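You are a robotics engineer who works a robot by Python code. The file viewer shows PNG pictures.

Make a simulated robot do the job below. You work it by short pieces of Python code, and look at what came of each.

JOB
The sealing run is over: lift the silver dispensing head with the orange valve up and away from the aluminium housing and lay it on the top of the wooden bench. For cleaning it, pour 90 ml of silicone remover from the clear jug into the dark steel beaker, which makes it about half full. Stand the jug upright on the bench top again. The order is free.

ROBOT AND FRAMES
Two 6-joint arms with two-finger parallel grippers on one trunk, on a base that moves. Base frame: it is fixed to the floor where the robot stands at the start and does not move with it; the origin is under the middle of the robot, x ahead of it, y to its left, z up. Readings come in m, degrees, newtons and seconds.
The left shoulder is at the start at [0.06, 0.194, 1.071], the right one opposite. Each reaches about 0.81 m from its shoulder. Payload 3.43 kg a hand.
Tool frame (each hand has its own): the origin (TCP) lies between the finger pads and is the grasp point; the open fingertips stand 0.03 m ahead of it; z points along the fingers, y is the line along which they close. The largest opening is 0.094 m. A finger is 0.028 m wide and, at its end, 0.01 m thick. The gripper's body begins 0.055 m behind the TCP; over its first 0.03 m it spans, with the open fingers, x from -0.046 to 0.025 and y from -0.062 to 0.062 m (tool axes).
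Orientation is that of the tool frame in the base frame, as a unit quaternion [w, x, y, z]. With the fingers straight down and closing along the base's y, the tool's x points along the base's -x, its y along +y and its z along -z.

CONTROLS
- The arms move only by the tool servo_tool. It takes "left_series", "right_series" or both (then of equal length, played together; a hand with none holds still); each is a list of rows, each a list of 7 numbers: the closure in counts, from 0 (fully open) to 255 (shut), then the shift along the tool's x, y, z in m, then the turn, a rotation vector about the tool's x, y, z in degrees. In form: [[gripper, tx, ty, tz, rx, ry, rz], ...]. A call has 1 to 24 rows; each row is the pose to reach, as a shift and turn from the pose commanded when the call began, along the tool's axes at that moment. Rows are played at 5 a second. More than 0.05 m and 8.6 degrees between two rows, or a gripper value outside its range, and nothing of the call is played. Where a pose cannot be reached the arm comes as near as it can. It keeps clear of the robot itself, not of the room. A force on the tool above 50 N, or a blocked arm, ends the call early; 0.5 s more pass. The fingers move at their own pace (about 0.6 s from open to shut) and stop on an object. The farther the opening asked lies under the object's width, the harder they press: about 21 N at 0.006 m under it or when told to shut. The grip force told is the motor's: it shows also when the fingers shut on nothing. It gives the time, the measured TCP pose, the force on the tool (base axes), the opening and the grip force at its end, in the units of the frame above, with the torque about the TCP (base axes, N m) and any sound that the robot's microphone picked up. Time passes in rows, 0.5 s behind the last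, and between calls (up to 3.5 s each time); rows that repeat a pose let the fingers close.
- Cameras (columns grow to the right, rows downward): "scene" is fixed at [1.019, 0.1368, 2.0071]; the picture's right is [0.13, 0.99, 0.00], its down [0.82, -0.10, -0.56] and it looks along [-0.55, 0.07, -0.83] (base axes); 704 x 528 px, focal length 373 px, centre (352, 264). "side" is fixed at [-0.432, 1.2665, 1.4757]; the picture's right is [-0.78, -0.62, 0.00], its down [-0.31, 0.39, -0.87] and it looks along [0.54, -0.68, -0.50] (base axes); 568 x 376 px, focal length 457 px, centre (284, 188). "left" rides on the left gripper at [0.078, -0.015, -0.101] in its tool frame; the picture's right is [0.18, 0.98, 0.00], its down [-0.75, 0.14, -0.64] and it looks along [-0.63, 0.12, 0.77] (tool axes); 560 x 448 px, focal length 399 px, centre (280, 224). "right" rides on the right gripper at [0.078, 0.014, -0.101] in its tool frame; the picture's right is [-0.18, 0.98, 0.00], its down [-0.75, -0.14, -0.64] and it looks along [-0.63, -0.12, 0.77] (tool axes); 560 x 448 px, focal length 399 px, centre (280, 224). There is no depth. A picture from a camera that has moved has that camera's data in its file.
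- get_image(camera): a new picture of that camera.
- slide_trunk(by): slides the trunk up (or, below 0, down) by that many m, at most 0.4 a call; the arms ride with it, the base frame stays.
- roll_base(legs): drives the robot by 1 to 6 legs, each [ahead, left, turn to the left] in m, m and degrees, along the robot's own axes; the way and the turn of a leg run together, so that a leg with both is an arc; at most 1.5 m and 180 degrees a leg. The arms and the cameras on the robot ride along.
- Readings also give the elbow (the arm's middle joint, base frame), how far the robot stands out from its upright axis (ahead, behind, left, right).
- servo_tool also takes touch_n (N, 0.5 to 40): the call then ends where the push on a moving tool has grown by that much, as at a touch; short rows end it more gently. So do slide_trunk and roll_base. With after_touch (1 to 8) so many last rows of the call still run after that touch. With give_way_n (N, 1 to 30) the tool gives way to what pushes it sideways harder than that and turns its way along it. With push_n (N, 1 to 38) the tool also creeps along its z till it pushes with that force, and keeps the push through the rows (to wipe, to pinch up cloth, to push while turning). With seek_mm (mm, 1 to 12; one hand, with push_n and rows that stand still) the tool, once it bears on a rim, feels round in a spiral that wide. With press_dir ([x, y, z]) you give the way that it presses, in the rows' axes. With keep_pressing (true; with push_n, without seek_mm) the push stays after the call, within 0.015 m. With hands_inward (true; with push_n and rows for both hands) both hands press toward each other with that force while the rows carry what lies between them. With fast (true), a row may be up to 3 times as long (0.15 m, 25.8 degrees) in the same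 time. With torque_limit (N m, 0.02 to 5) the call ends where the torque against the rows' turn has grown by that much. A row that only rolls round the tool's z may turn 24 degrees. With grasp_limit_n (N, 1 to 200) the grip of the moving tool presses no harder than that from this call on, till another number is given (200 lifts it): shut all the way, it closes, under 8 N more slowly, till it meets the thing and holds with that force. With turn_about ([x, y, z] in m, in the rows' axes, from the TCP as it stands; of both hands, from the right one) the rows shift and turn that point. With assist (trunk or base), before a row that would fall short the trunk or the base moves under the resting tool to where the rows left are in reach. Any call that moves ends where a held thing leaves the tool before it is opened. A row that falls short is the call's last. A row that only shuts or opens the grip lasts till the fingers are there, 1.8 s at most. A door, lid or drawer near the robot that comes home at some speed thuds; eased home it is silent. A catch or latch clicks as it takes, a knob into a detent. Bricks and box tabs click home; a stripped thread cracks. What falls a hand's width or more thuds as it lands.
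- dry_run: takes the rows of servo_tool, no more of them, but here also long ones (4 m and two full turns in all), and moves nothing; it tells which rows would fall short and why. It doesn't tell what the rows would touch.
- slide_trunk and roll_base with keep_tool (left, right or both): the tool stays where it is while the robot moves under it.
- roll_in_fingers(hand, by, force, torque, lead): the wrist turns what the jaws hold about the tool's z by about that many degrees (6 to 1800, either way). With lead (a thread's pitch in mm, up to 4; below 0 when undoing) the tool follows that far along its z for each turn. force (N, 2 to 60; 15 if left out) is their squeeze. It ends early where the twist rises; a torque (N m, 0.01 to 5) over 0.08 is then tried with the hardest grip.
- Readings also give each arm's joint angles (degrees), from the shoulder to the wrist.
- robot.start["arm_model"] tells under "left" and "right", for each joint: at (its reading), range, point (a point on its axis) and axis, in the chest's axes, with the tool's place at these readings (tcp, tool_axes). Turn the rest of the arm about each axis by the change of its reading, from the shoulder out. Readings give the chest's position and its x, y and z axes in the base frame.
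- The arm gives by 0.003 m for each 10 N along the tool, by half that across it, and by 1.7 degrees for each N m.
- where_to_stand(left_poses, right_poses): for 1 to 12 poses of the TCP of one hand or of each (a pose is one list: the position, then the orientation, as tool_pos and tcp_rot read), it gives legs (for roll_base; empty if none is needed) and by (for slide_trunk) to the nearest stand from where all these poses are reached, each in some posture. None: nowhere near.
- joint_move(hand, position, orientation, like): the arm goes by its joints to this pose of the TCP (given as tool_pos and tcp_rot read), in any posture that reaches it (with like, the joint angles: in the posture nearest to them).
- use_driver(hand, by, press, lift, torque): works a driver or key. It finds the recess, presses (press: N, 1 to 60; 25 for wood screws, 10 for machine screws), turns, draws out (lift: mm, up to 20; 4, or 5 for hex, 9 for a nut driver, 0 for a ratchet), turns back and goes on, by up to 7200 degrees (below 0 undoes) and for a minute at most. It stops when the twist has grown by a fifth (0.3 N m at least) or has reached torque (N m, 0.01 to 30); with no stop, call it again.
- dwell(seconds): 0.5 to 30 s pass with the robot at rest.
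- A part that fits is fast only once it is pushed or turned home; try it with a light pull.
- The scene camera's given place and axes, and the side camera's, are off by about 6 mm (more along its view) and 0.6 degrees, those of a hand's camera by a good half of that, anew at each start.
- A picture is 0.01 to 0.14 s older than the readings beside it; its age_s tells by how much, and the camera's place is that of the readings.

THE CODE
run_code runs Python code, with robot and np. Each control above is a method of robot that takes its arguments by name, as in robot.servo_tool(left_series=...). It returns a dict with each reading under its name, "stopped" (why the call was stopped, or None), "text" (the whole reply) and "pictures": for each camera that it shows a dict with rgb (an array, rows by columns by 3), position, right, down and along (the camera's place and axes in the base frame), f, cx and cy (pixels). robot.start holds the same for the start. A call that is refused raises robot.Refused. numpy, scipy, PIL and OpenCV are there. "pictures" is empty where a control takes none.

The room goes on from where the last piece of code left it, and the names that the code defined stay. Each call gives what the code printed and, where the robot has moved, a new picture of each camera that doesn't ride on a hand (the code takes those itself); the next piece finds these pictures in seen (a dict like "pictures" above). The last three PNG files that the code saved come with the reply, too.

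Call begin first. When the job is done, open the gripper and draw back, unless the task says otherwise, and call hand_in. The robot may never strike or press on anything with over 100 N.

Request:
begin()

```text
The code runs in /workdir/runs/start0.
time_s: 0.0
left_tool_pos: [0.3059, 0.4263, 1.2505]
left_tcp_rot: [0.0, 0.0, 1.0, 0.0]
left_ft_force: [-0.4, -0.4, 0.8]
left_ft_torque: [0.03, 0.01, -0.02]
left_opening: 0.094
left_gripper_force: 0.1
left_joint angles: [19.4, -5.7, 0.0, 78.0, -19.2, 100.3, -24.1]
left_elbow: [0.0621, 0.3051, 1.3713]
right_tool_pos: [0.4115, -0.2849, 1.2676]
right_tcp_rot: [0.0, 0.0, 1.0, 0.0]
right_ft_force: [0.4, 0.4, 0.8]
right_ft_torque: [0.01, -0.03, 0.0]
right_opening: 0.0941
right_gripper_force: 0.1
right_joint angles: [-8.7, 10.2, 0.0, 66.0, -20.6, 106.0, 3.3]
right_elbow: [0.1492, -0.2891, 1.3621]
trunk travel left (down, up): [-0.5, 0.09]
robot x, y, heading: [-0.0002, 0.0004, 0.0]
stands out: [0.457, 0.306, 0.488, 0.355]
chest position: [0.0002, 0.0001, 1.0714]
chest axes: [[1.0, 0.0, 0.0001], [0.0, 1.0, 0.0001], [-0.0001, -0.0001, 1.0]]
at 0 s; pictures: scene, side
```

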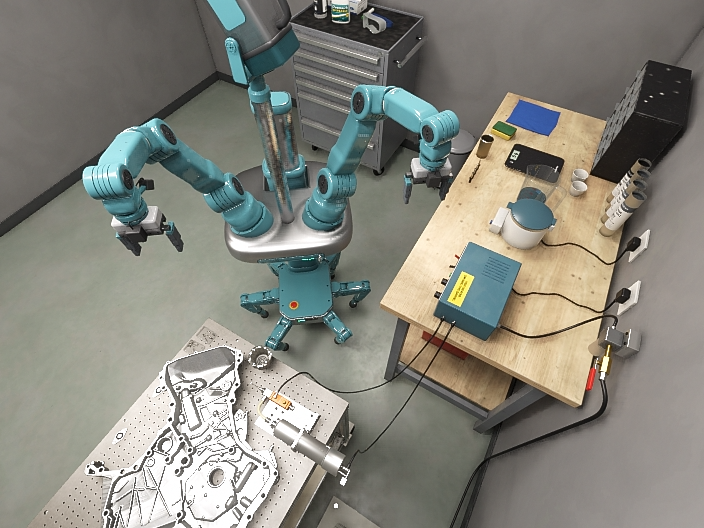

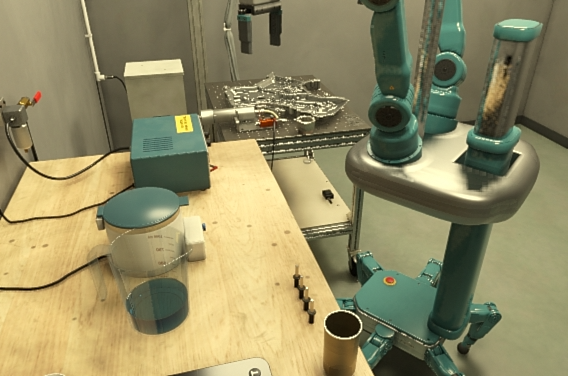

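```python
from PIL import Image
import cv2, json
print(robot.start.keys())
def save(p,name,scale=1,crop=None):
    im=Image.fromarray(p['rgb'])
    if crop: im=im.crop(crop)
    im=im.resize((int(im.width*scale),int(im.height*scale)),Image.LANCZOS)
    im.save(name)
P=robot.start['pictures']
print({k:{a:b for a,b in v.items() if a!='rgb'} for k,v in P.items()})
print(robot.start['arm_model'])
save(P['scene'],'a.png',4,(200,320,420,528))
save(P['scene'],'b.png',3,(380,60,704,430))
save(P['side'],'c.png',2.5)
```

```text
dict_keys(['stopped', 'text', 'time_s', 'left_tool_pos', 'left_tcp_rot', 'left_ft_force', 'left_ft_torque', 'left_opening', 'left_gripper_force', 'left_joint angles', 'left_elbow', 'right_tool_pos', 'right_tcp_rot', 'right_ft_force', 'right_ft_torque', 'right_opening', 'right_gripper_force', 'right_joint angles', 'right_elbow', 'trunk travel left (down, up)', 'robot x, y, heading', 'stands out', 'chest position', 'chest axes', 'pictures', 'arm_model'])
{'scene': {'position': array([1.019 , 0.1368, 2.0071]), 'right': array([0.126, 0.992, 0.   ]), 'down': array([ 0.8244, -0.1047, -0.5562]), 'along': array([-0.5518,  0.0701, -0.831 ]), 'f': 372.6, 'cx': 352.0, 'cy': 264.0, 'age_s': 0.12}, 'right': {'position': array([ 0.3335, -0.2701,  1.3689]), 'right': array([ 1.838e-01,  9.830e-01, -3.000e-04]), 'down': array([ 0.7535, -0.1406,  0.6422]), 'along': array([ 0.6312, -0.1182, -0.7665]), 'f': 398.6, 'cx': 280.0, 'cy': 224.0, 'age_s': 0.031}, 'left': {'position': array([0.2295, 0.4115, 1.3511]), 'right': array([-0.1829,  0.9831, -0.0012]), 'down': array([0.7526, 0.1408, 0.6432]), 'along': array([ 0.6325,  0.1167, -0.7657]), 'f': 398.6, 'cx': 280.0, 'cy': 224.0, 'age_s': 0.029}, 'side': {'position': array([-0.432 ,  1.2665,  1.4757]), 'right': array([-0.7845, -0.6201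,  0.    ]), 'down': array([-0.3078,  0.3894, -0.8681]), 'along': array([ 0.5383, -0.681 , -0.4964]), 'f': 456.9, 'cx': 284.0, 'cy': 188.0, 'age_s': 0.088}}
{'left': {'at': [19.41, -5.74, 0.0, 77.98, -19.17, 100.26, -24.08], 'range': [[-129.0, 129.0], [-84.0, 118.0], [0.0, 0.0], [2.0, 147.0], [-164.0, 164.0], [-115.0, 115.0], [-172.0, 172.0]], 'point': [[0.0601, 0.1409, -0.1468], [0.0601, 0.1945, 0.0], [0.051, 0.2241, 0.0904], [0.0629, 0.3053, 0.3007], [0.1337, 0.3496, 0.3492], [0.3056, 0.4265, 0.3833], [0.3056, 0.4265, 0.3133]], 'axis': [[0.0001, 0.343, 0.9393], [-0.3324, 0.8859, -0.3235], [0.0, 0.0, 0.0], [-0.3324, 0.8859, -0.3235], [-0.8982, -0.4019, -0.1779], [-0.4084, 0.9128, -0.0004], [0.0001, 0.0004, 1.0]], 'slides': [False, False, False, False, False, False, False], 'tcp': [0.3055, 0.4265, 0.1783], 'tool_axes': [[-1.0, -0.0004, 0.0001], [-0.0004, 1.0, -0.0004], [-0.0001, -0.0004, -1.0]]}, 'right': {'at': [-8.69, 10.17, 0.0, 65.96, -20.64, 105.99, 3.31], 'range': [[-129.0, 129.0], [-84.0, 118.0], [0.0, 0.0], [2.0, 147.0], [-164.0, 164.0], [-115.0, 115.0], [-172.0, 172.0]], 'point': [[0.0601, -0.1407, -0.1468], [0.0601, -0.1943, 0.0], [0.0767, -0.2241, 0.0893], [0.1497, -0.2868, 0.2935], [0.2278, -0.2946, 0.3498], [0.4115, -0.284, 0.4025], [0.4115, -0.284, 0.3325]], 'axis': [[-0.0001, 0.3428, -0.9394], [-0.1511, 0.9286, 0.3389], [0.0, 0.0, 0.0], [-0.1511, 0.9286, 0.3389], [0.9597, 0.0556, 0.2755], [-0.0579, 0.9983, -0.0001], [0.0, -0.0001, -1.0]], 'slides': [False, False, False, False, False, False, False], 'tcp': [0.4115, -0.284, 0.1975], 'tool_axes': [[-1.0, 0.0, 0.0], [0.0, 1.0, -0.0001], [0.0, -0.0001, -1.0]]}}
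at 0 s; pictures: a.png, b.png, c.png
```

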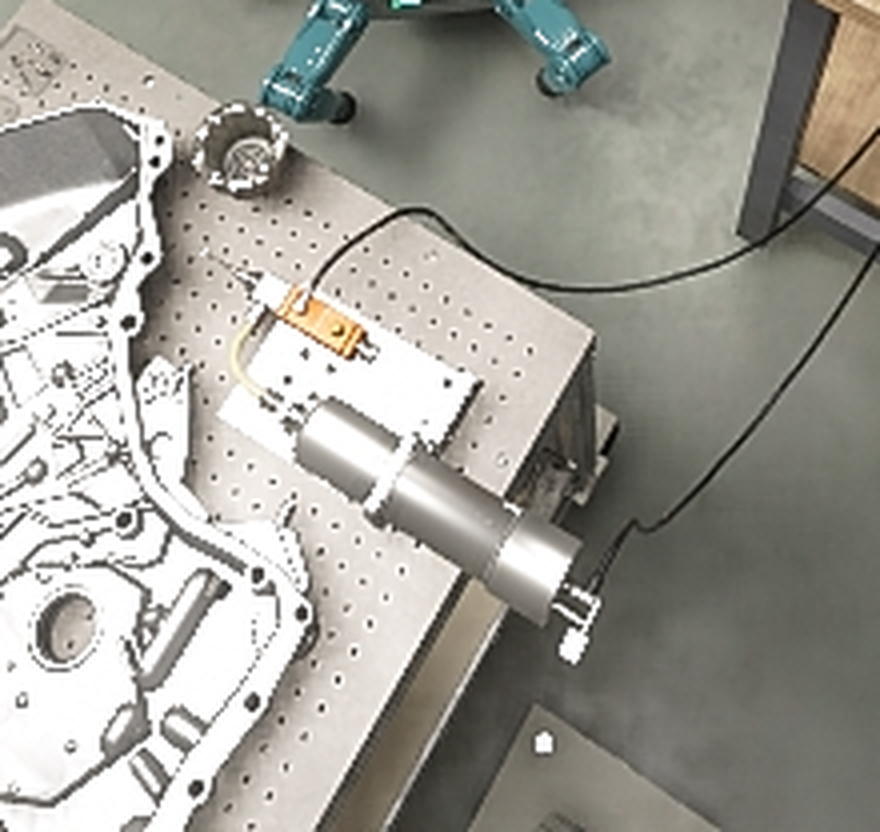

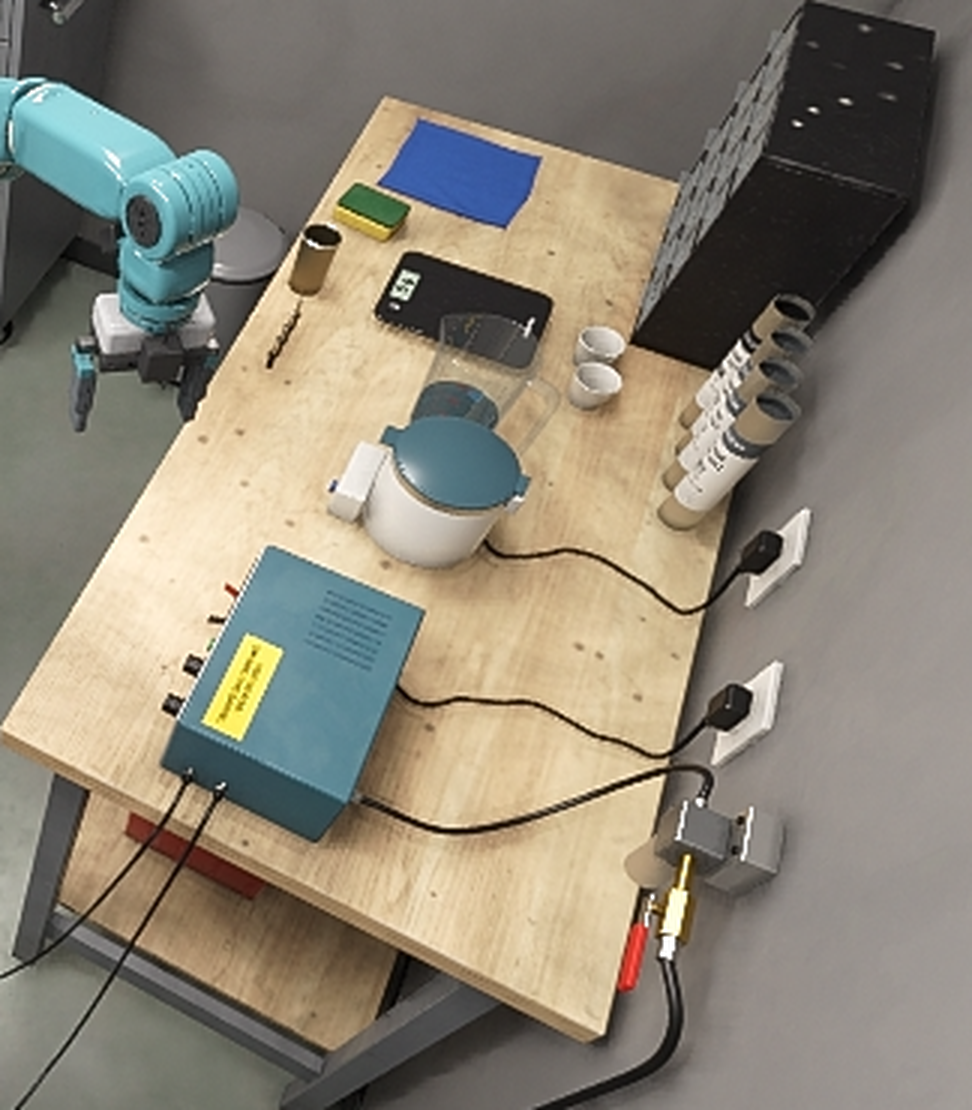

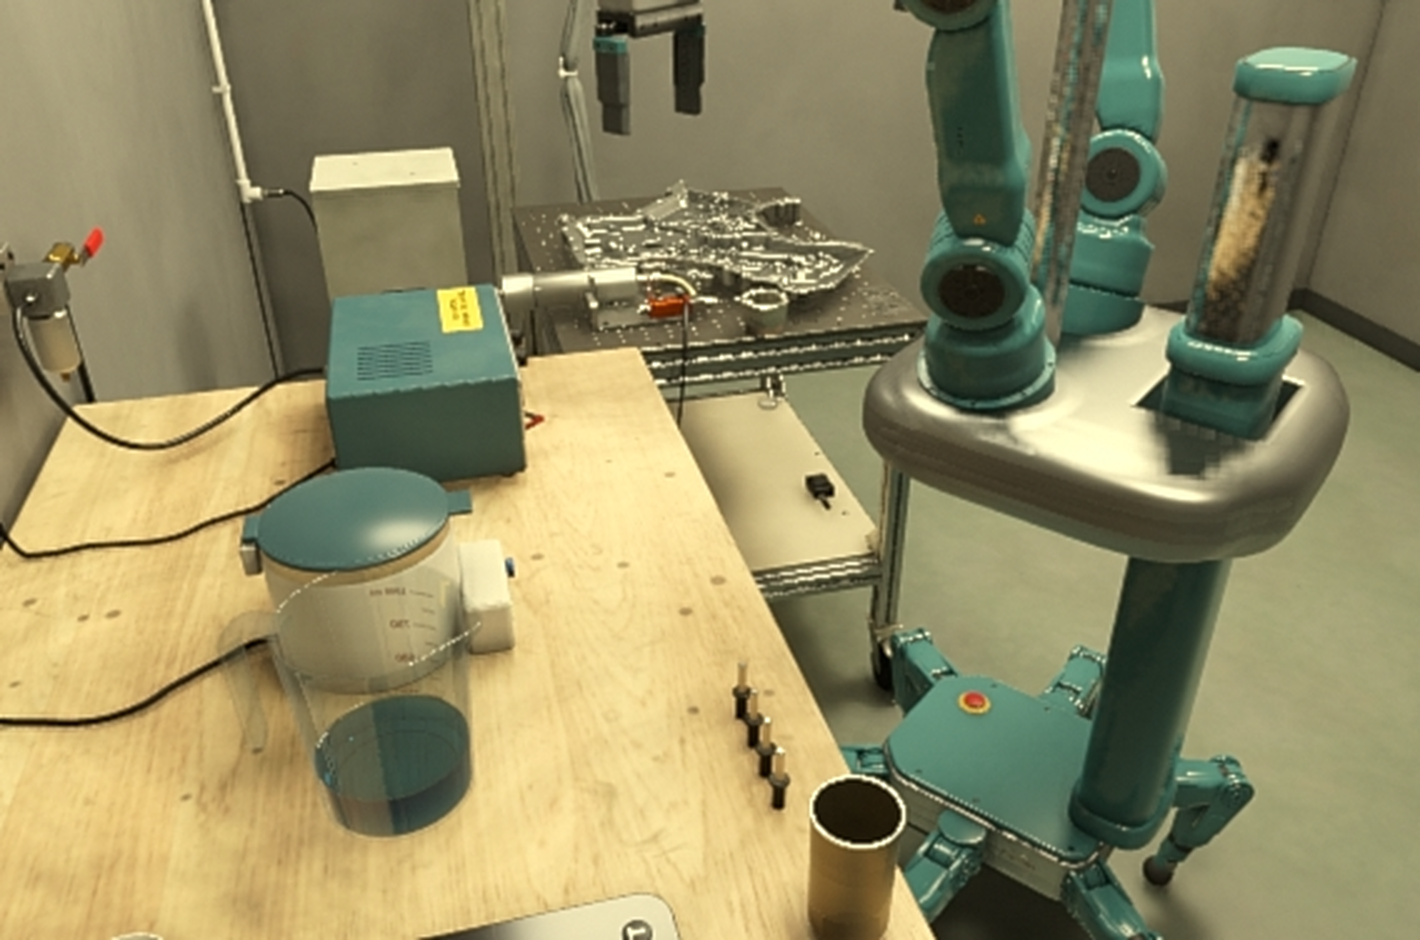

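```python
from scipy.spatial.transform import Rotation as Rot
def ray(p,u,v):
    d=np.array(p['along'])+np.array(p['right'])*(u-p['cx'])/p['f']+np.array(p['down'])*(v-p['cy'])/p['f']
    return np.array(p['position']),d/np.linalg.norm(d)
def atz(p,u,v,z):
    o,d=ray(p,u,v); return o+d*(z-o[2])/d[2]
def proj(p,X):
    d=np.array(X)-np.array(p['position']); z=d@np.array(p['along'])
    return np.array([p['cx']+p['f']*(d@np.array(p['right']))/z,p['cy']+p['f']*(d@np.array(p['down']))/z])
def tri(*obs):
    A=np.zeros((3,3));b=np.zeros(3);rs=[]
    for p,u,v in obs:
        o,d=ray(p,u,v);M=np.eye(3)-np.outer(d,d);A+=M;b+=M@o;rs.append((o,M))
    X=np.linalg.solve(A,b)
    return X,[round(float(np.linalg.norm(M@(X-o))),4) for o,M in rs]
np.set_printoptions(precision=4,suppress=True)
S,D=P['scene'],P['side']
print('bench corner',tri((S,380.5,306),(D,255.5,140)))
print('bench corner back',tri((S,582,401),(D,31,162)))
print('beaker top',tri((S,487,139),(D,343,324)))
print('valve',tri((S,280,401),(D,267,123)))
print('cup top',tri((S,260,357),(D,305,119)))
print('table corner',tri((S,349,403),(D,222,140)))
print('jug liquid',tri((S,531.5,195),(D,157,299)))
print('cyl end',tri((S,338,466),(D,203,116)))
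print('heater lid',tri((S,533,213),(D,141,207)))
save(P['left'],'a.png',1.6);save(P['right'],'b.png',1.6)
save(P['side'],'c.png',6,(180,70,380,170))
```

```text
bench corner (array([0.4554, 0.2985, 0.8969]), [0.0073, 0.0073])
bench corner back (array([0.8348, 0.8129, 0.9082]), [0.007, 0.007])
beaker top (array([-0.2111,  0.8623,  0.998 ]), [0.0044, 0.0044])
valve (array([ 0.6974, -0.0517,  0.7867]), [0.0002, 0.0002])
cup top (array([ 0.5549, -0.1113,  0.8188]), [0.0025, 0.0025])
table corner (array([0.7311, 0.1665, 0.7788]), [0.0033, 0.0033])
jug liquid (array([0.0799, 0.9598, 0.9471]), [0.0036, 0.0036])
cyl end (array([0.9016, 0.109 , 0.8158]), [0.0033, 0.0033])
heater lid (array([0.229 , 0.87  , 1.0225]), [0.0061, 0.0061])
at 0 s; pictures: a.png, b.png, c.png
```

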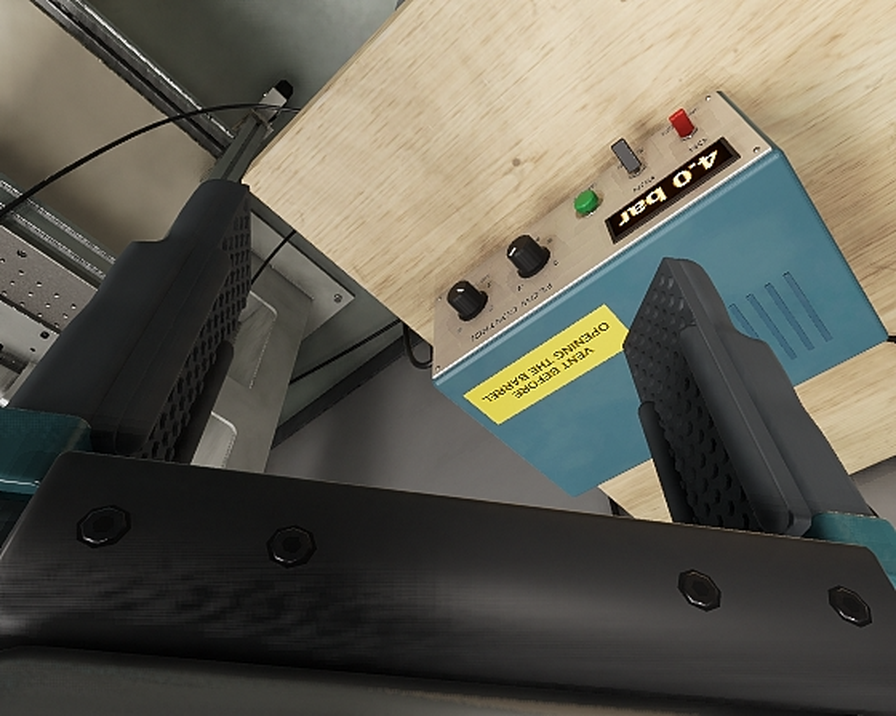

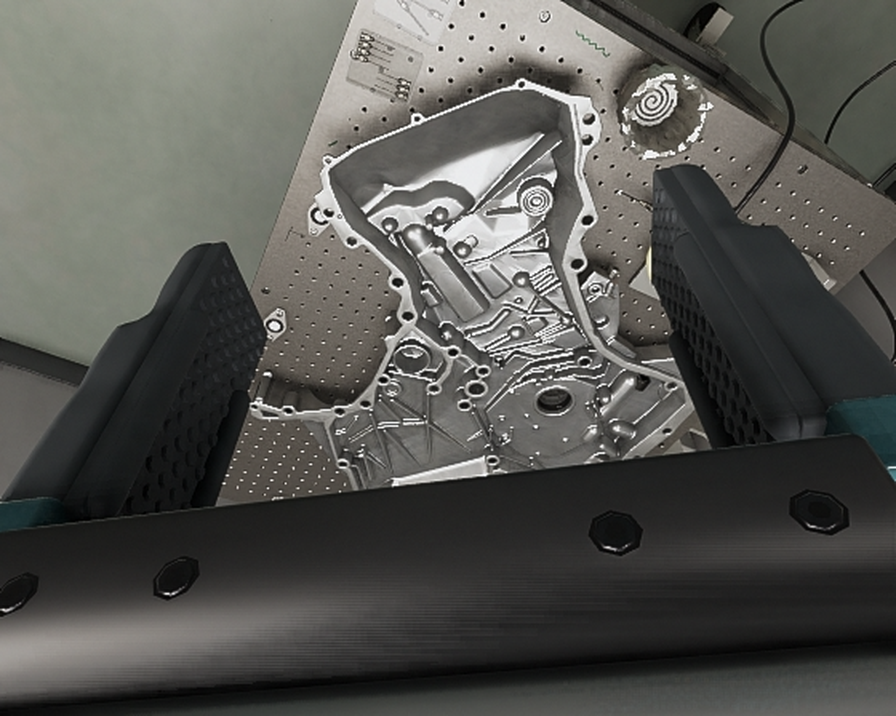

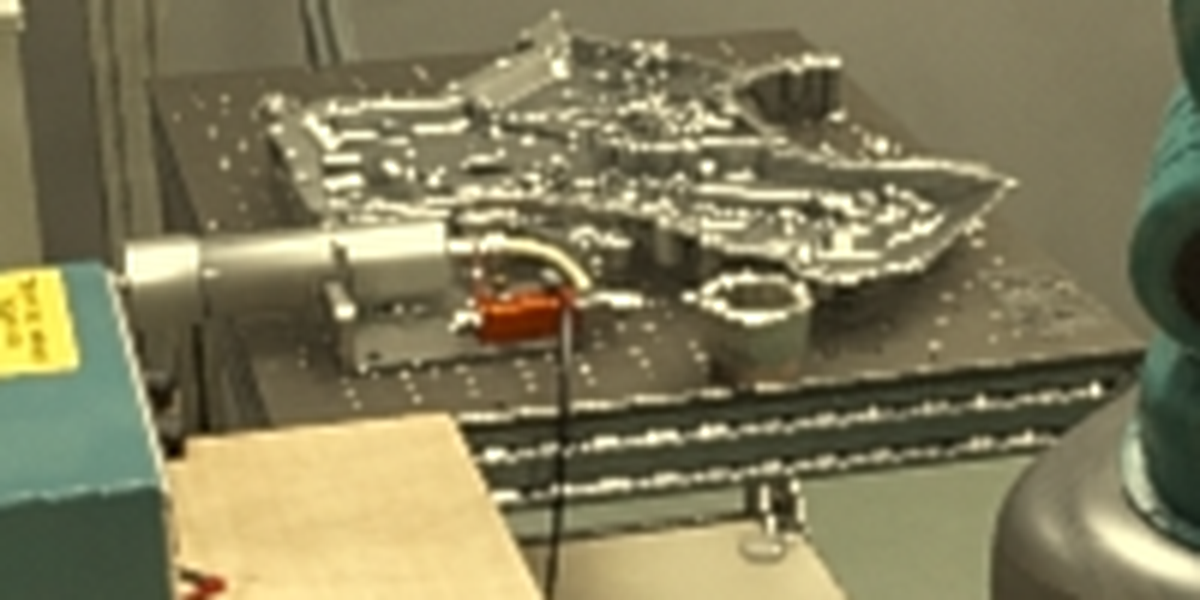

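```python
def ortho(p,z,x0,x1,y0,y1,res=0.002,name=None,grid=0.1):
    # picture: x up, y to the left
    xs=np.arange(x1,x0,-res);ys=np.arange(y1,y0,-res)
    X,Y=np.meshgrid(xs,ys,indexing='ij')
    d=np.stack([X,Y,np.full_like(X,z)],-1)-np.array(p['position'])
    zz=d@np.array(p['along'])
    u=p['cx']+p['f']*(d@np.array(p['right']))/zz; v=p['cy']+p['f']*(d@np.array(p['down']))/zz
    u[zz<=0]=-10
    im=cv2.remap(np.ascontiguousarray(p['rgb']),(u-.5).astype('f4'),(v-.5).astype('f4'),cv2.INTER_CUBIC)
    if grid:
        ov=im.copy()
        for x in np.arange(np.ceil(x0/grid)*grid,x1,grid):
            r=int(round((x1-x)/res));cv2.line(ov,(0,r),(im.shape[1],r),(255,0,0),1);cv2.putText(im,'%.2f'%x,(2,r-2),0,0.4,(255,0,255),1);cv2.putText(ov,'%.2f'%x,(2,r-2),0,0.4,(255,0,255),1)
        for y in np.arange(np.ceil(y0/grid)*grid,y1,grid):
            c=int(round((y1-y)/res));cv2.line(ov,(c,0),(c,im.shape[0]),(255,0,0),1);cv2.putText(im,'%.2f'%y,(c+2,12),0,0.4,(255,0,255),1);cv2.putText(ov,'%.2f'%y,(c+2,12),0,0.4,(255,0,255),1)
        im=cv2.addWeighted(im,0.7,ov,0.3,0)
    if name: Image.fromarray(im).save(name)
    return im
ortho(S,0.90,-0.7,1.1,-0.1,1.8,0.0018,'a.png')
ortho(S,0.775,0.2,1.3,-0.7,0.5,0.0012,'b.png')
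ortho(S,0.0,-1.0,1.3,-1.0,1.5,0.0025,'c.png',0.2)
for n,uv in dict(c1=(380.5,306),c2=(509,92),c3=(582,401),c4=(606,121)).items(): print(n,atz(S,*uv,0.9))
```

```text
c1 [0.4625 0.303  0.9   ]
c2 [-0.6762  1.171   0.9   ]
c3 [0.8363 0.8253 0.9   ]
c4 [-0.3835  1.5469  0.9   ]
at 0 s; pictures: a.png, b.png, c.png
```

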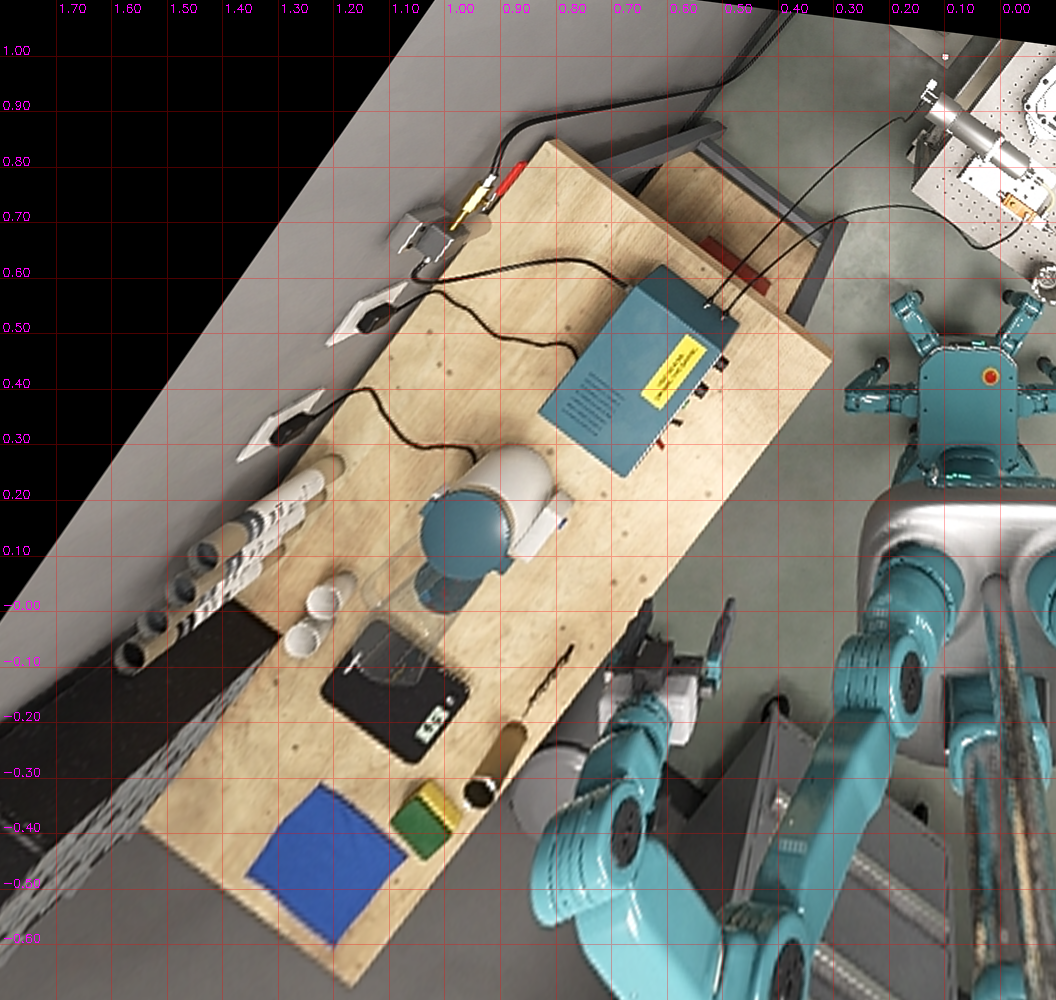

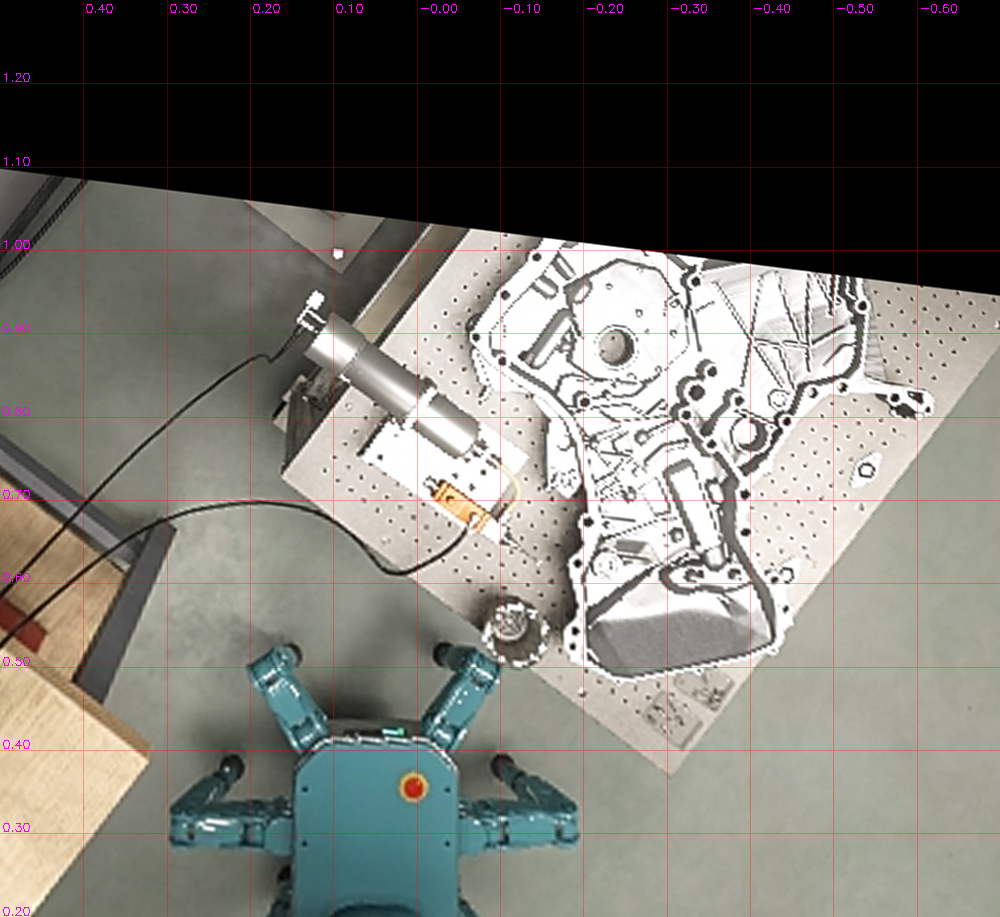

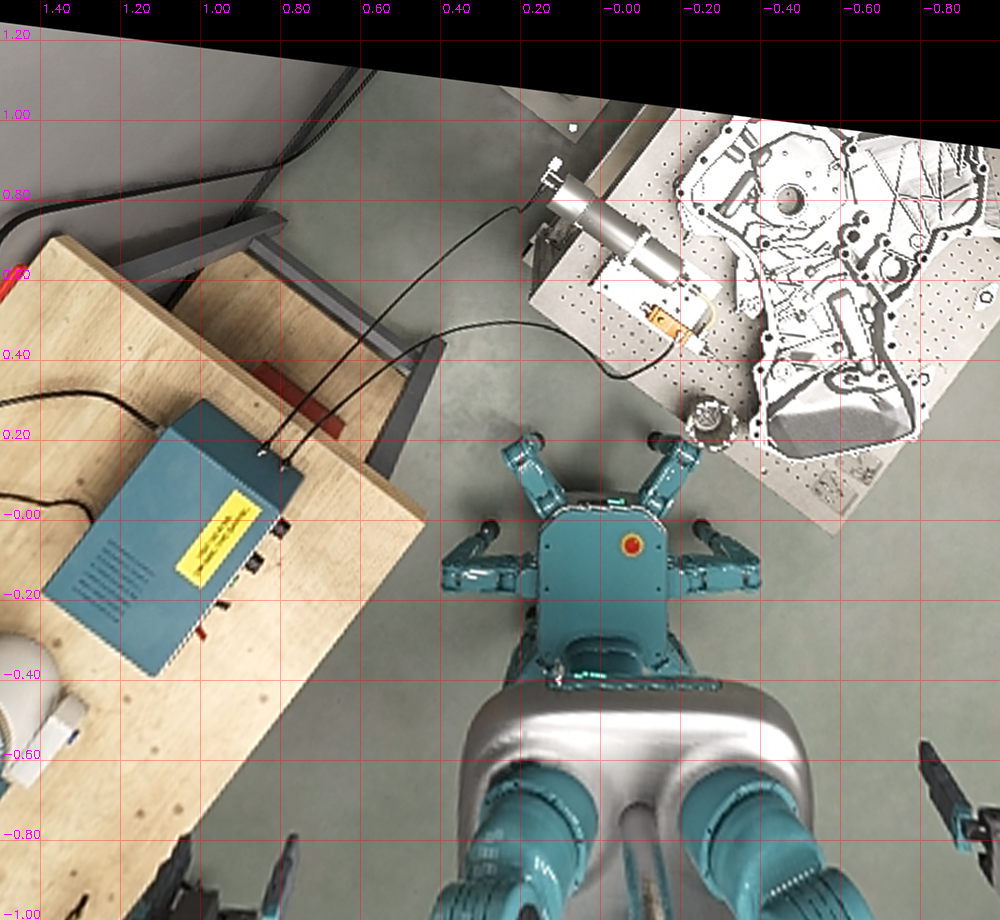

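```python
from scipy.optimize import least_squares
AM=robot.start['arm_model']
st=dict(robot.start)
grip={'left':0,'right':0}
def upd(r):
    for k,v in r.items():
        if k not in('pictures',): st[k]=v
    return r
def q2R(q): return Rot.from_quat([q[1],q[2],q[3],q[0]]).as_matrix()
def R2q(R):
    q=Rot.from_matrix(R).as_quat(); return [float(q[3]),float(q[0]),float(q[1]),float(q[2])]
def pose(h): return np.array(st[h+'_tool_pos']),q2R(st[h+'_tcp_rot'])
def rv(v): return Rot.from_rotvec(np.radians(np.array(v,float))).as_matrix()
def Rz(a): return rv([0,0,a])
def unit(v): v=np.array(v,float); return v/np.linalg.norm(v)
def frame(z,x):
    z=unit(z);x=np.array(x,float);x=unit(x-z*(x@z));return np.stack([x,np.cross(z,x),z],1)
def chest():
    return np.array(st['chest position']),np.array(st['chest axes']).T
def fk(h,q,ch=None,pts=False):
    m=AM[h];R=np.eye(3);t=np.zeros(3);L=[]
    for i in range(7):
        p=np.array(m['point'][i]);L.append(R@p+t)
        if i==2: continue
        Ri=rv(unit(m['axis'][i])*(q[i]-m['at'][i]))
        t=R@(p-Ri@p)+t;R=R@Ri
    c,C=ch or chest()
    X=C@(R@np.array(m['tcp'])+t)+c;RR=C@R@np.array(m['tool_axes']).T
    if pts: return X,RR,[C@l+c for l in L]
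    return X,RR
IDX=[0,1,3,4,5,6]
def ik(h,X,R,q0=None,ch=None):
    if q0 is None:q0=st[h+'_joint angles']
    rg=np.array(AM[h]['range'])[IDX]
    def full(x): q=np.zeros(7);q[IDX]=x;return q
    def f(x):
        a,b=fk(h,full(x),ch); return np.r_[(a-X),0.2*Rot.from_matrix(b@R.T).as_rotvec()]
    s=least_squares(f,np.clip(np.array(q0)[IDX],rg[:,0]+.1,rg[:,1]-.1),bounds=(rg[:,0],rg[:,1]),xtol=1e-6,ftol=1e-8,max_nfev=60)
    return full(s.x),float(np.linalg.norm(s.fun))
def ikall(h,X,R,ch=None,n=12):
    rg=np.array(AM[h]['range']);out=[];rs=np.random.RandomState(0)
    for i in range(n):
        q,e=ik(h,X,R,rs.uniform(rg[:,0],rg[:,1]) if i else None,ch)
        if e<0.002 and not any(np.abs(q-o).max()<3 for o in out): out.append(q)
    return out
def interp(p0,R0,p1,R1,dp=0.03,da=6):
    w=Rot.from_matrix(R0.T@R1).as_rotvec()
    n=max(1,int(np.ceil(max(np.linalg.norm(p1-p0)/dp,np.degrees(np.linalg.norm(w))/da))))
    return [(p0+(p1-p0)*k/n,R0@Rot.from_rotvec(w*k/n).as_matrix()) for k in range(1,n+1)]
def torows(p0,R0,poses,g):
    return [[int(g)]+[float(a) for a in R0.T@(p-p0)]+[float(a) for a in np.degrees(Rot.from_matrix(R0.T@R).as_rotvec())] for p,R in poses]
def brief(h):
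    print(h,'t',st['time_s'],'pos',st[h+'_tool_pos'],'F',st[h+'_ft_force'],'T',st[h+'_ft_torque'],'open',st[h+'_opening'],'gf',st[h+'_gripper_force'],'q',st[h+'_joint angles'],'stop',st['stopped'])
def chk(h,poses,ch=None,q=None):
    q=q if q is not None else st[h+'_joint angles'];worst=0;jump=0
    for p,R in poses:
        q2,e=ik(h,p,R,q,ch);jump=max(jump,np.abs(q2-np.array(q)).max());q=q2;worst=max(worst,e)
    return worst,jump,q
def goto(h,p,R=None,dp=0.03,da=6,g=None,check=True,**kw):
    if g is not None: grip[h]=g
    p0,R0=pose(h);p=np.array(p,float);R=R0 if R is None else R
    L=interp(p0,R0,p,R,dp,da)
    if check:
        w,j,q=chk(h,L)
        if w>0.004 or j>40: print('NOT MOVED: err',w,'jump',j,q);return None
    while L:
        c,L=L[:24],L[24:]
        p0,R0=pose(h)
        r=upd(robot.servo_tool(**{h+'_series':torows(p0,R0,c,grip[h])},**kw))
        if r['stopped']: print(r['text']);break
    brief(h);return r
def img(c):
    r=robot.get_image(camera=c);return r['pictures'][c]
for h in('left','right'): print(fk(h,st[h+'_joint angles'])[0],pose(h)[0])
# bench frame
BO=np.array([0.4625,0.303,0]);BA=unit([-0.795,0.606,0]);BB=np.array([BA[1],-BA[0],0])
def B(a,b,z): return BO+a*BA+b*BB+np.array([0,0,z])
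def toB(X): d=np.array(X)-BO;return np.array([d@BA,d@BB,d[2]])
# camera in tool
CAM={}
for h in('left','right'):
    p,R=pose(h);c=P[h]
    CAM[h]=(R.T@(c['position']-p),R.T@np.stack([c['right'],c['down'],c['along']],1));print(CAM[h])
r=robot.get_image(camera='left');print(r.keys(),r['text'])
```

```text
[0.3057 0.4265 1.2495] [0.3059 0.4263 1.2505]
[ 0.4117 -0.2836  1.2686] [ 0.4115 -0.2849  1.2676]
(array([ 0.0764, -0.0148, -0.1006]), array([[ 0.1829, -0.7526, -0.6325],
       [ 0.9831,  0.1408,  0.1167],
       [ 0.0012, -0.6432,  0.7657]]))
(array([ 0.078 ,  0.0148, -0.1013]), array([[-0.1838, -0.7535, -0.6312],
       [ 0.983 , -0.1406, -0.1182],
       [ 0.0003, -0.6422,  0.7665]]))
dict_keys(['stopped', 'text', 'taken', 'pictures']) taken
at 0 s; pictures: none, as the robot has not moved
```

```python
def down(yaw=0,pitch=0):
    # fingers down, camera looking toward heading yaw; pitch tilts fingers toward that heading
    return Rz(yaw)@rv([0,-pitch,0])@np.diag([-1.,1,-1])
print(down(0,20)[:,2])
r=goto('left',[0.62,0.12,1.10],down(-25,20))
L1=img('left');save(L1,'a.png',2)
print(r['text'])
```

```text
[ 0.342   0.     -0.9397]
left t 3.8 pos [0.6187, 0.1189, 1.0969] F [-0.3, 0.4, -0.7] T [0.01, 0.0, 0.03] open 0.094 gf 0.1 q [-13.5, 39.2, 0.0, 64.6, -17.0, 62.1, -8.4] stop None
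time_s: 3.8
left_tool_pos: [0.6187, 0.1189, 1.0969]
left_tcp_rot: [0.166, 0.212, 0.962, -0.036]
left_ft_force: [-0.3, 0.4, -0.7]
left_ft_torque: [0.01, 0.0, 0.03]
left_opening: 0.094
left_gripper_force: 0.1
left_joint angles: [-13.5, 39.2, 0.0, 64.6, -17.0, 62.1, -8.4]
left_elbow: [0.2815, 0.22, 1.3023]
right_tool_pos: [0.4116, -0.2847, 1.2676]
right_tcp_rot: [0.0, 0.0, 1.0, 0.0]
right_ft_force: [0.5, 0.4, -0.4]
right_ft_torque: [0.02, -0.02, -0.02]
right_opening: 0.0941
right_gripper_force: 0.2
right_joint angles: [-8.7, 10.1, 0.0, 66.0, -20.6, 106.0, 3.3]
right_elbow: [0.1488, -0.2852, 1.3638]
left joints allow a turn about the tool's z of: [160.0, -180.0]
trunk travel left (down, up): [-0.5, 0.09]
robot x, y, heading: [-0.0002, 0.0004, 0.0]
stands out: [0.663, 0.306, 0.354, 0.355]
chest position: [0.0004, 0.0004, 1.0714]
chest axes: [[1.0, 0.0001, -0.0001], [-0.0001, 1.0, -0.0001], [0.0001, 0.0001, 1.0]]
at 4 s; pictures: scene, side, a.png
```

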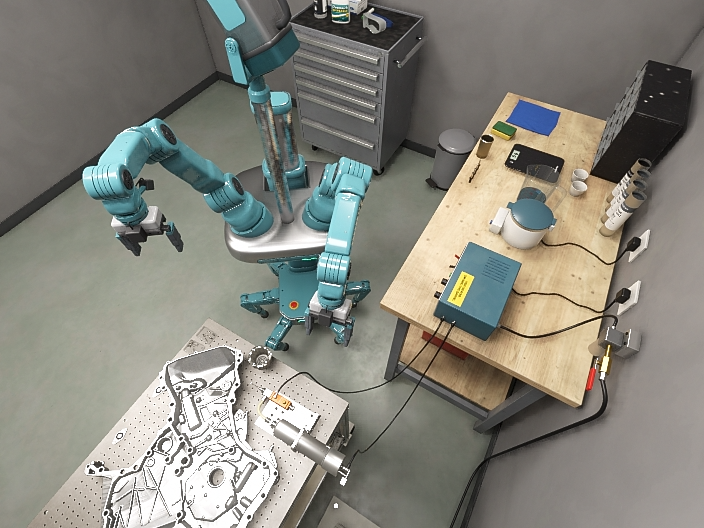

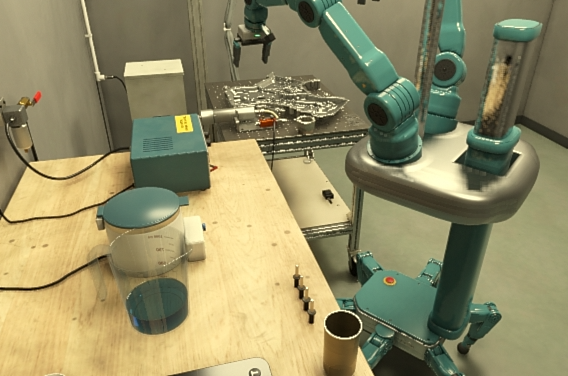

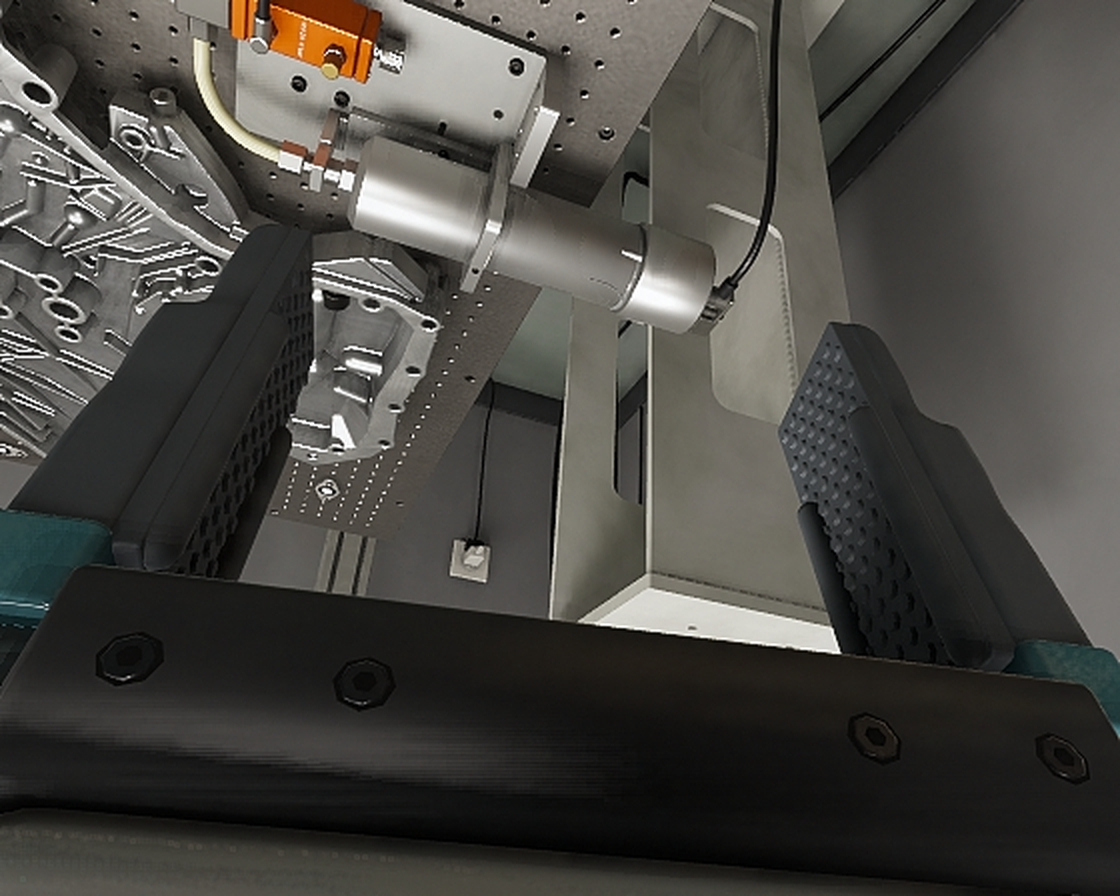

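```python
r=goto('left',[0.60,0.07,1.08],down(-36,5))
L2=img('left');save(L2,'a.png',2.5,(0,0,560,300))
r=goto('left',[0.55,0.10,0.98],down(-30,22))
L3=img('left');save(L3,'b.png',2.5,(0,0,560,300))
```

```text
left t 5.0 pos [0.5995, 0.0716, 1.0818] F [-0.5, -0.2, -0.3] T [-0.07, 0.02, 0.01] open 0.094 gf 0.0 q [-18.8, 51.5, 0.0, 47.1, -17.4, 83.2, -15.8] stop None
left t 6.5 pos [0.5525, 0.0984, 0.9807] F [-0.1, 0.2, 0.4] T [-0.01, 0.01, -0.03] open 0.094 gf 0.1 q [-11.6, 34.0, 0.0, 100.3, -23.8, 30.4, -2.8] stop None
at 6 s; pictures: scene, side, a.png, b.png
```

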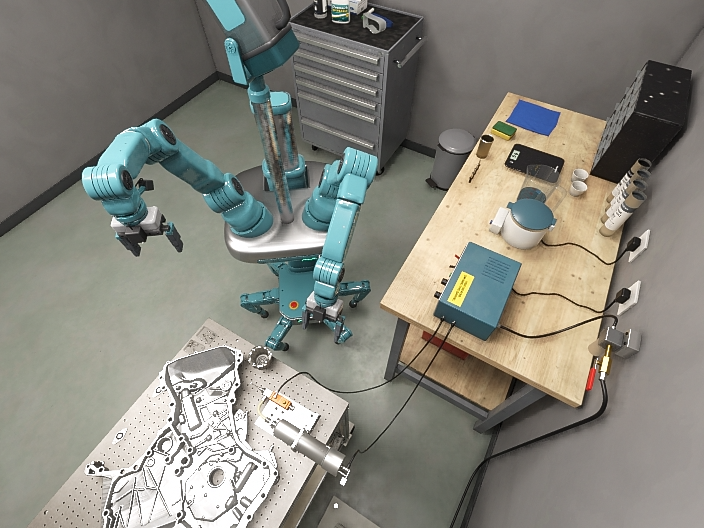

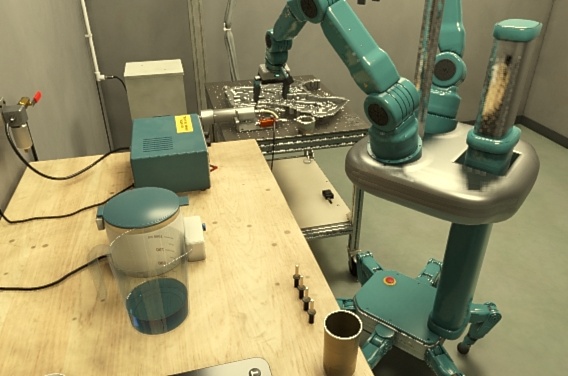

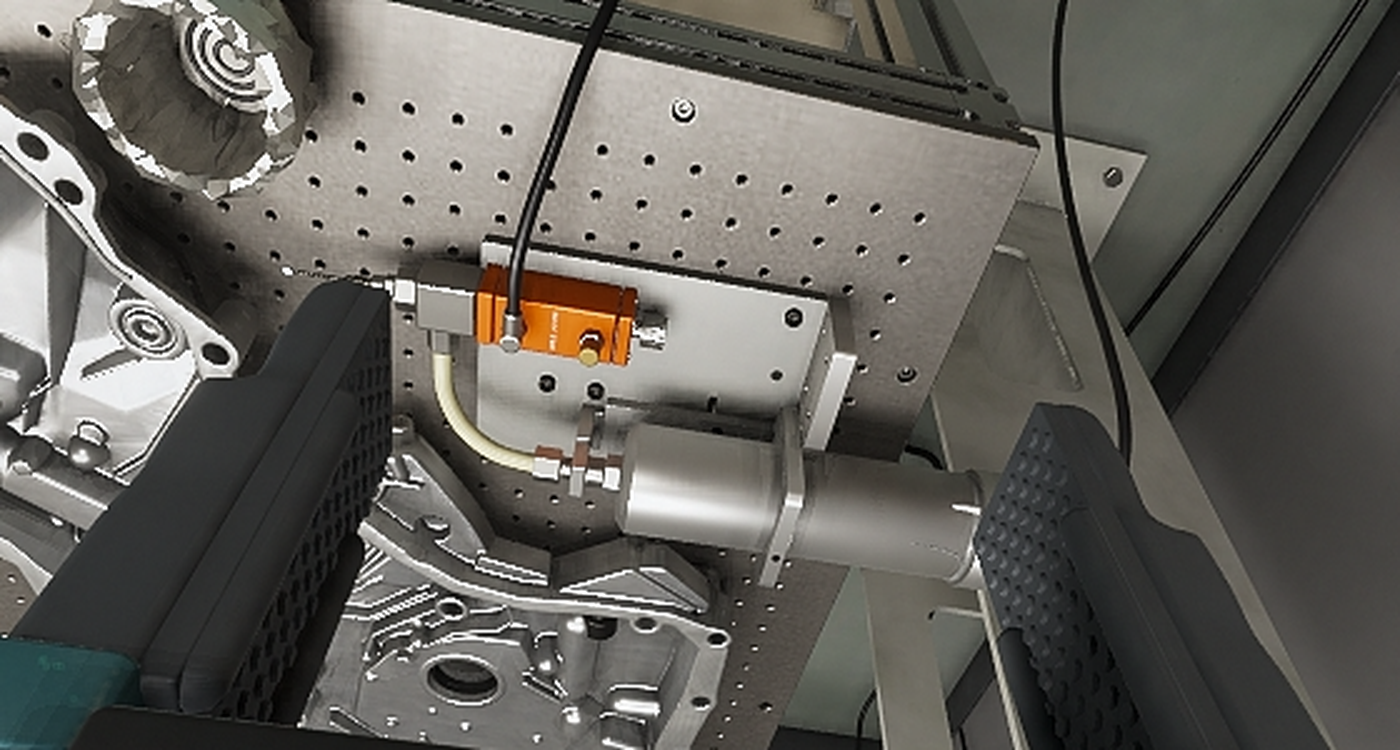

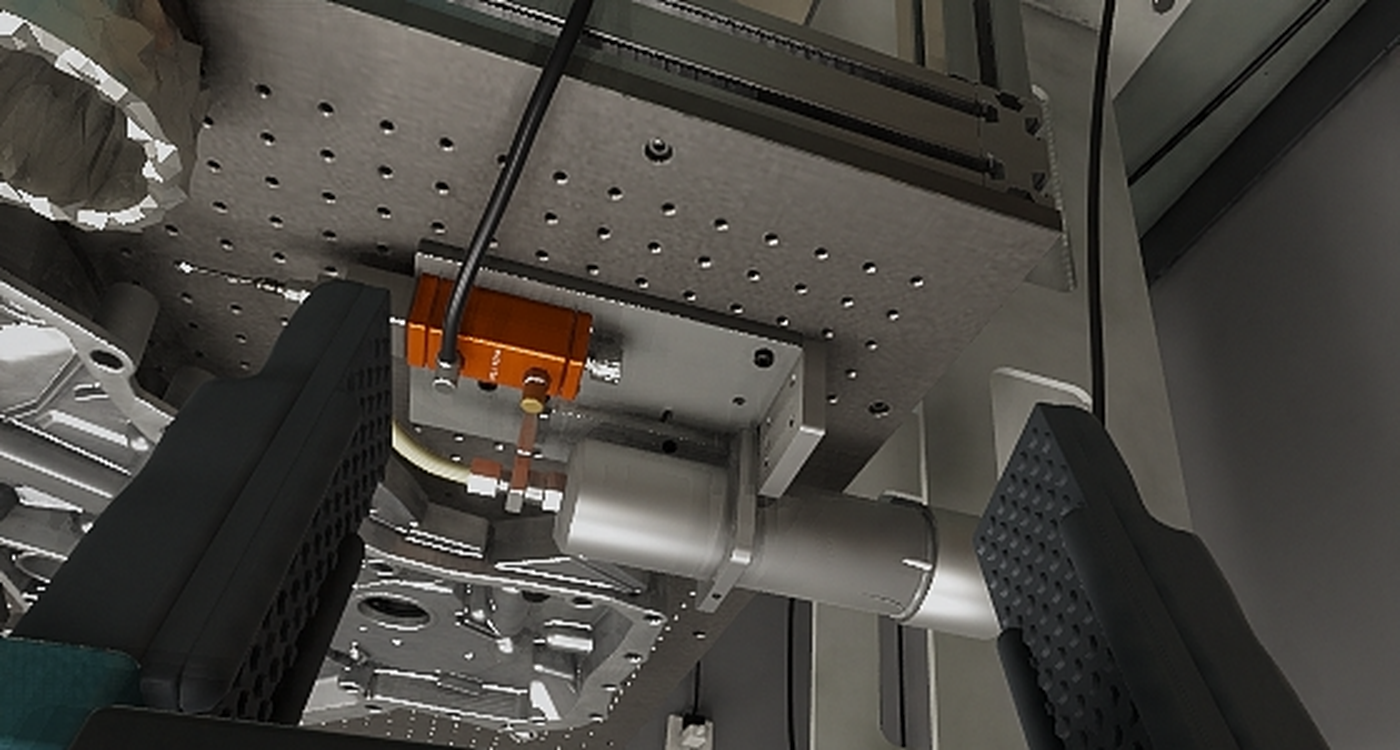

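```python
def T3(n,a,b,c=None,s=None):
    obs=[(L2,a[0]/2.5,a[1]/2.5),(L3,b[0]/2.5,b[1]/2.5)]
    if c: obs.append((L1,c[0]/2,c[1]/2))
    if s: obs.append((S,200+s[0]/4,320+s[1]/4))
    X,e=tri(*obs);print(n,X,e);return X
T3('table screw',(683,108),(658,149),None,(432,256))
T3('table screw2',(906,374),(879,408),(606,133),(503,461))
T3('plate screw',(793,317),(764,357),(516,66),(448,383))
T3('plate corner',(483,241),(417,253))
T3('brass',(589,356),(533,405),(331,70),(338,331))
T3('needle',(288,271),(185,267),None,(204,254))
T3('ring hole',(776,558),(716,596),(474,271))
T3('upright top corner',(857,355),(825,432),(559,112))
T3('mark',(965,508),(915,564),(630,254))
T3('table corner',(1038,146),(1060,230),None,(595,338))
ortho(L2,0.825,0.6,1.0,-0.2,0.2,0.0005,'a.png',0.05)
ortho(L1,0.825,0.6,1.0,-0.2,0.2,0.0005,'b.png',0.05)
ortho(S,0.825,0.6,1.0,-0.2,0.2,0.0005,'c.png',0.05)
```

```text
table screw [0.6513 0.0351 0.7734] [0.003, 0.0018, 0.003]
table screw2 [0.8121 0.0765 0.7697] [0.0025, 0.0023, 0.0027, 0.0057]
plate screw [0.753  0.0407 0.7809] [0.0024, 0.0026, 0.0025, 0.0044]
plate corner [ 0.6675 -0.0716  0.7716] [0.0003, 0.0003]
brass [ 0.7121 -0.0369  0.8193] [0.0022, 0.0022, 0.002, 0.0037]
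needle [ 0.6335 -0.1428  0.794 ] [0.0024, 0.0018, 0.001]
ring hole [ 0.8369 -0.0068  0.8409] [0.0007, 0.0004, 0.001]
upright top corner [0.7662 0.0616 0.8098] [0.0004, 0.0004, 0.0006]
mark [0.8601 0.0812 0.8223] [0.0004, 0.0002, 0.0006]
table corner [0.7306 0.1583 0.7643] [0.0026, 0.0025, 0.0048]
at 6 s; pictures: a.png, b.png, c.png
```

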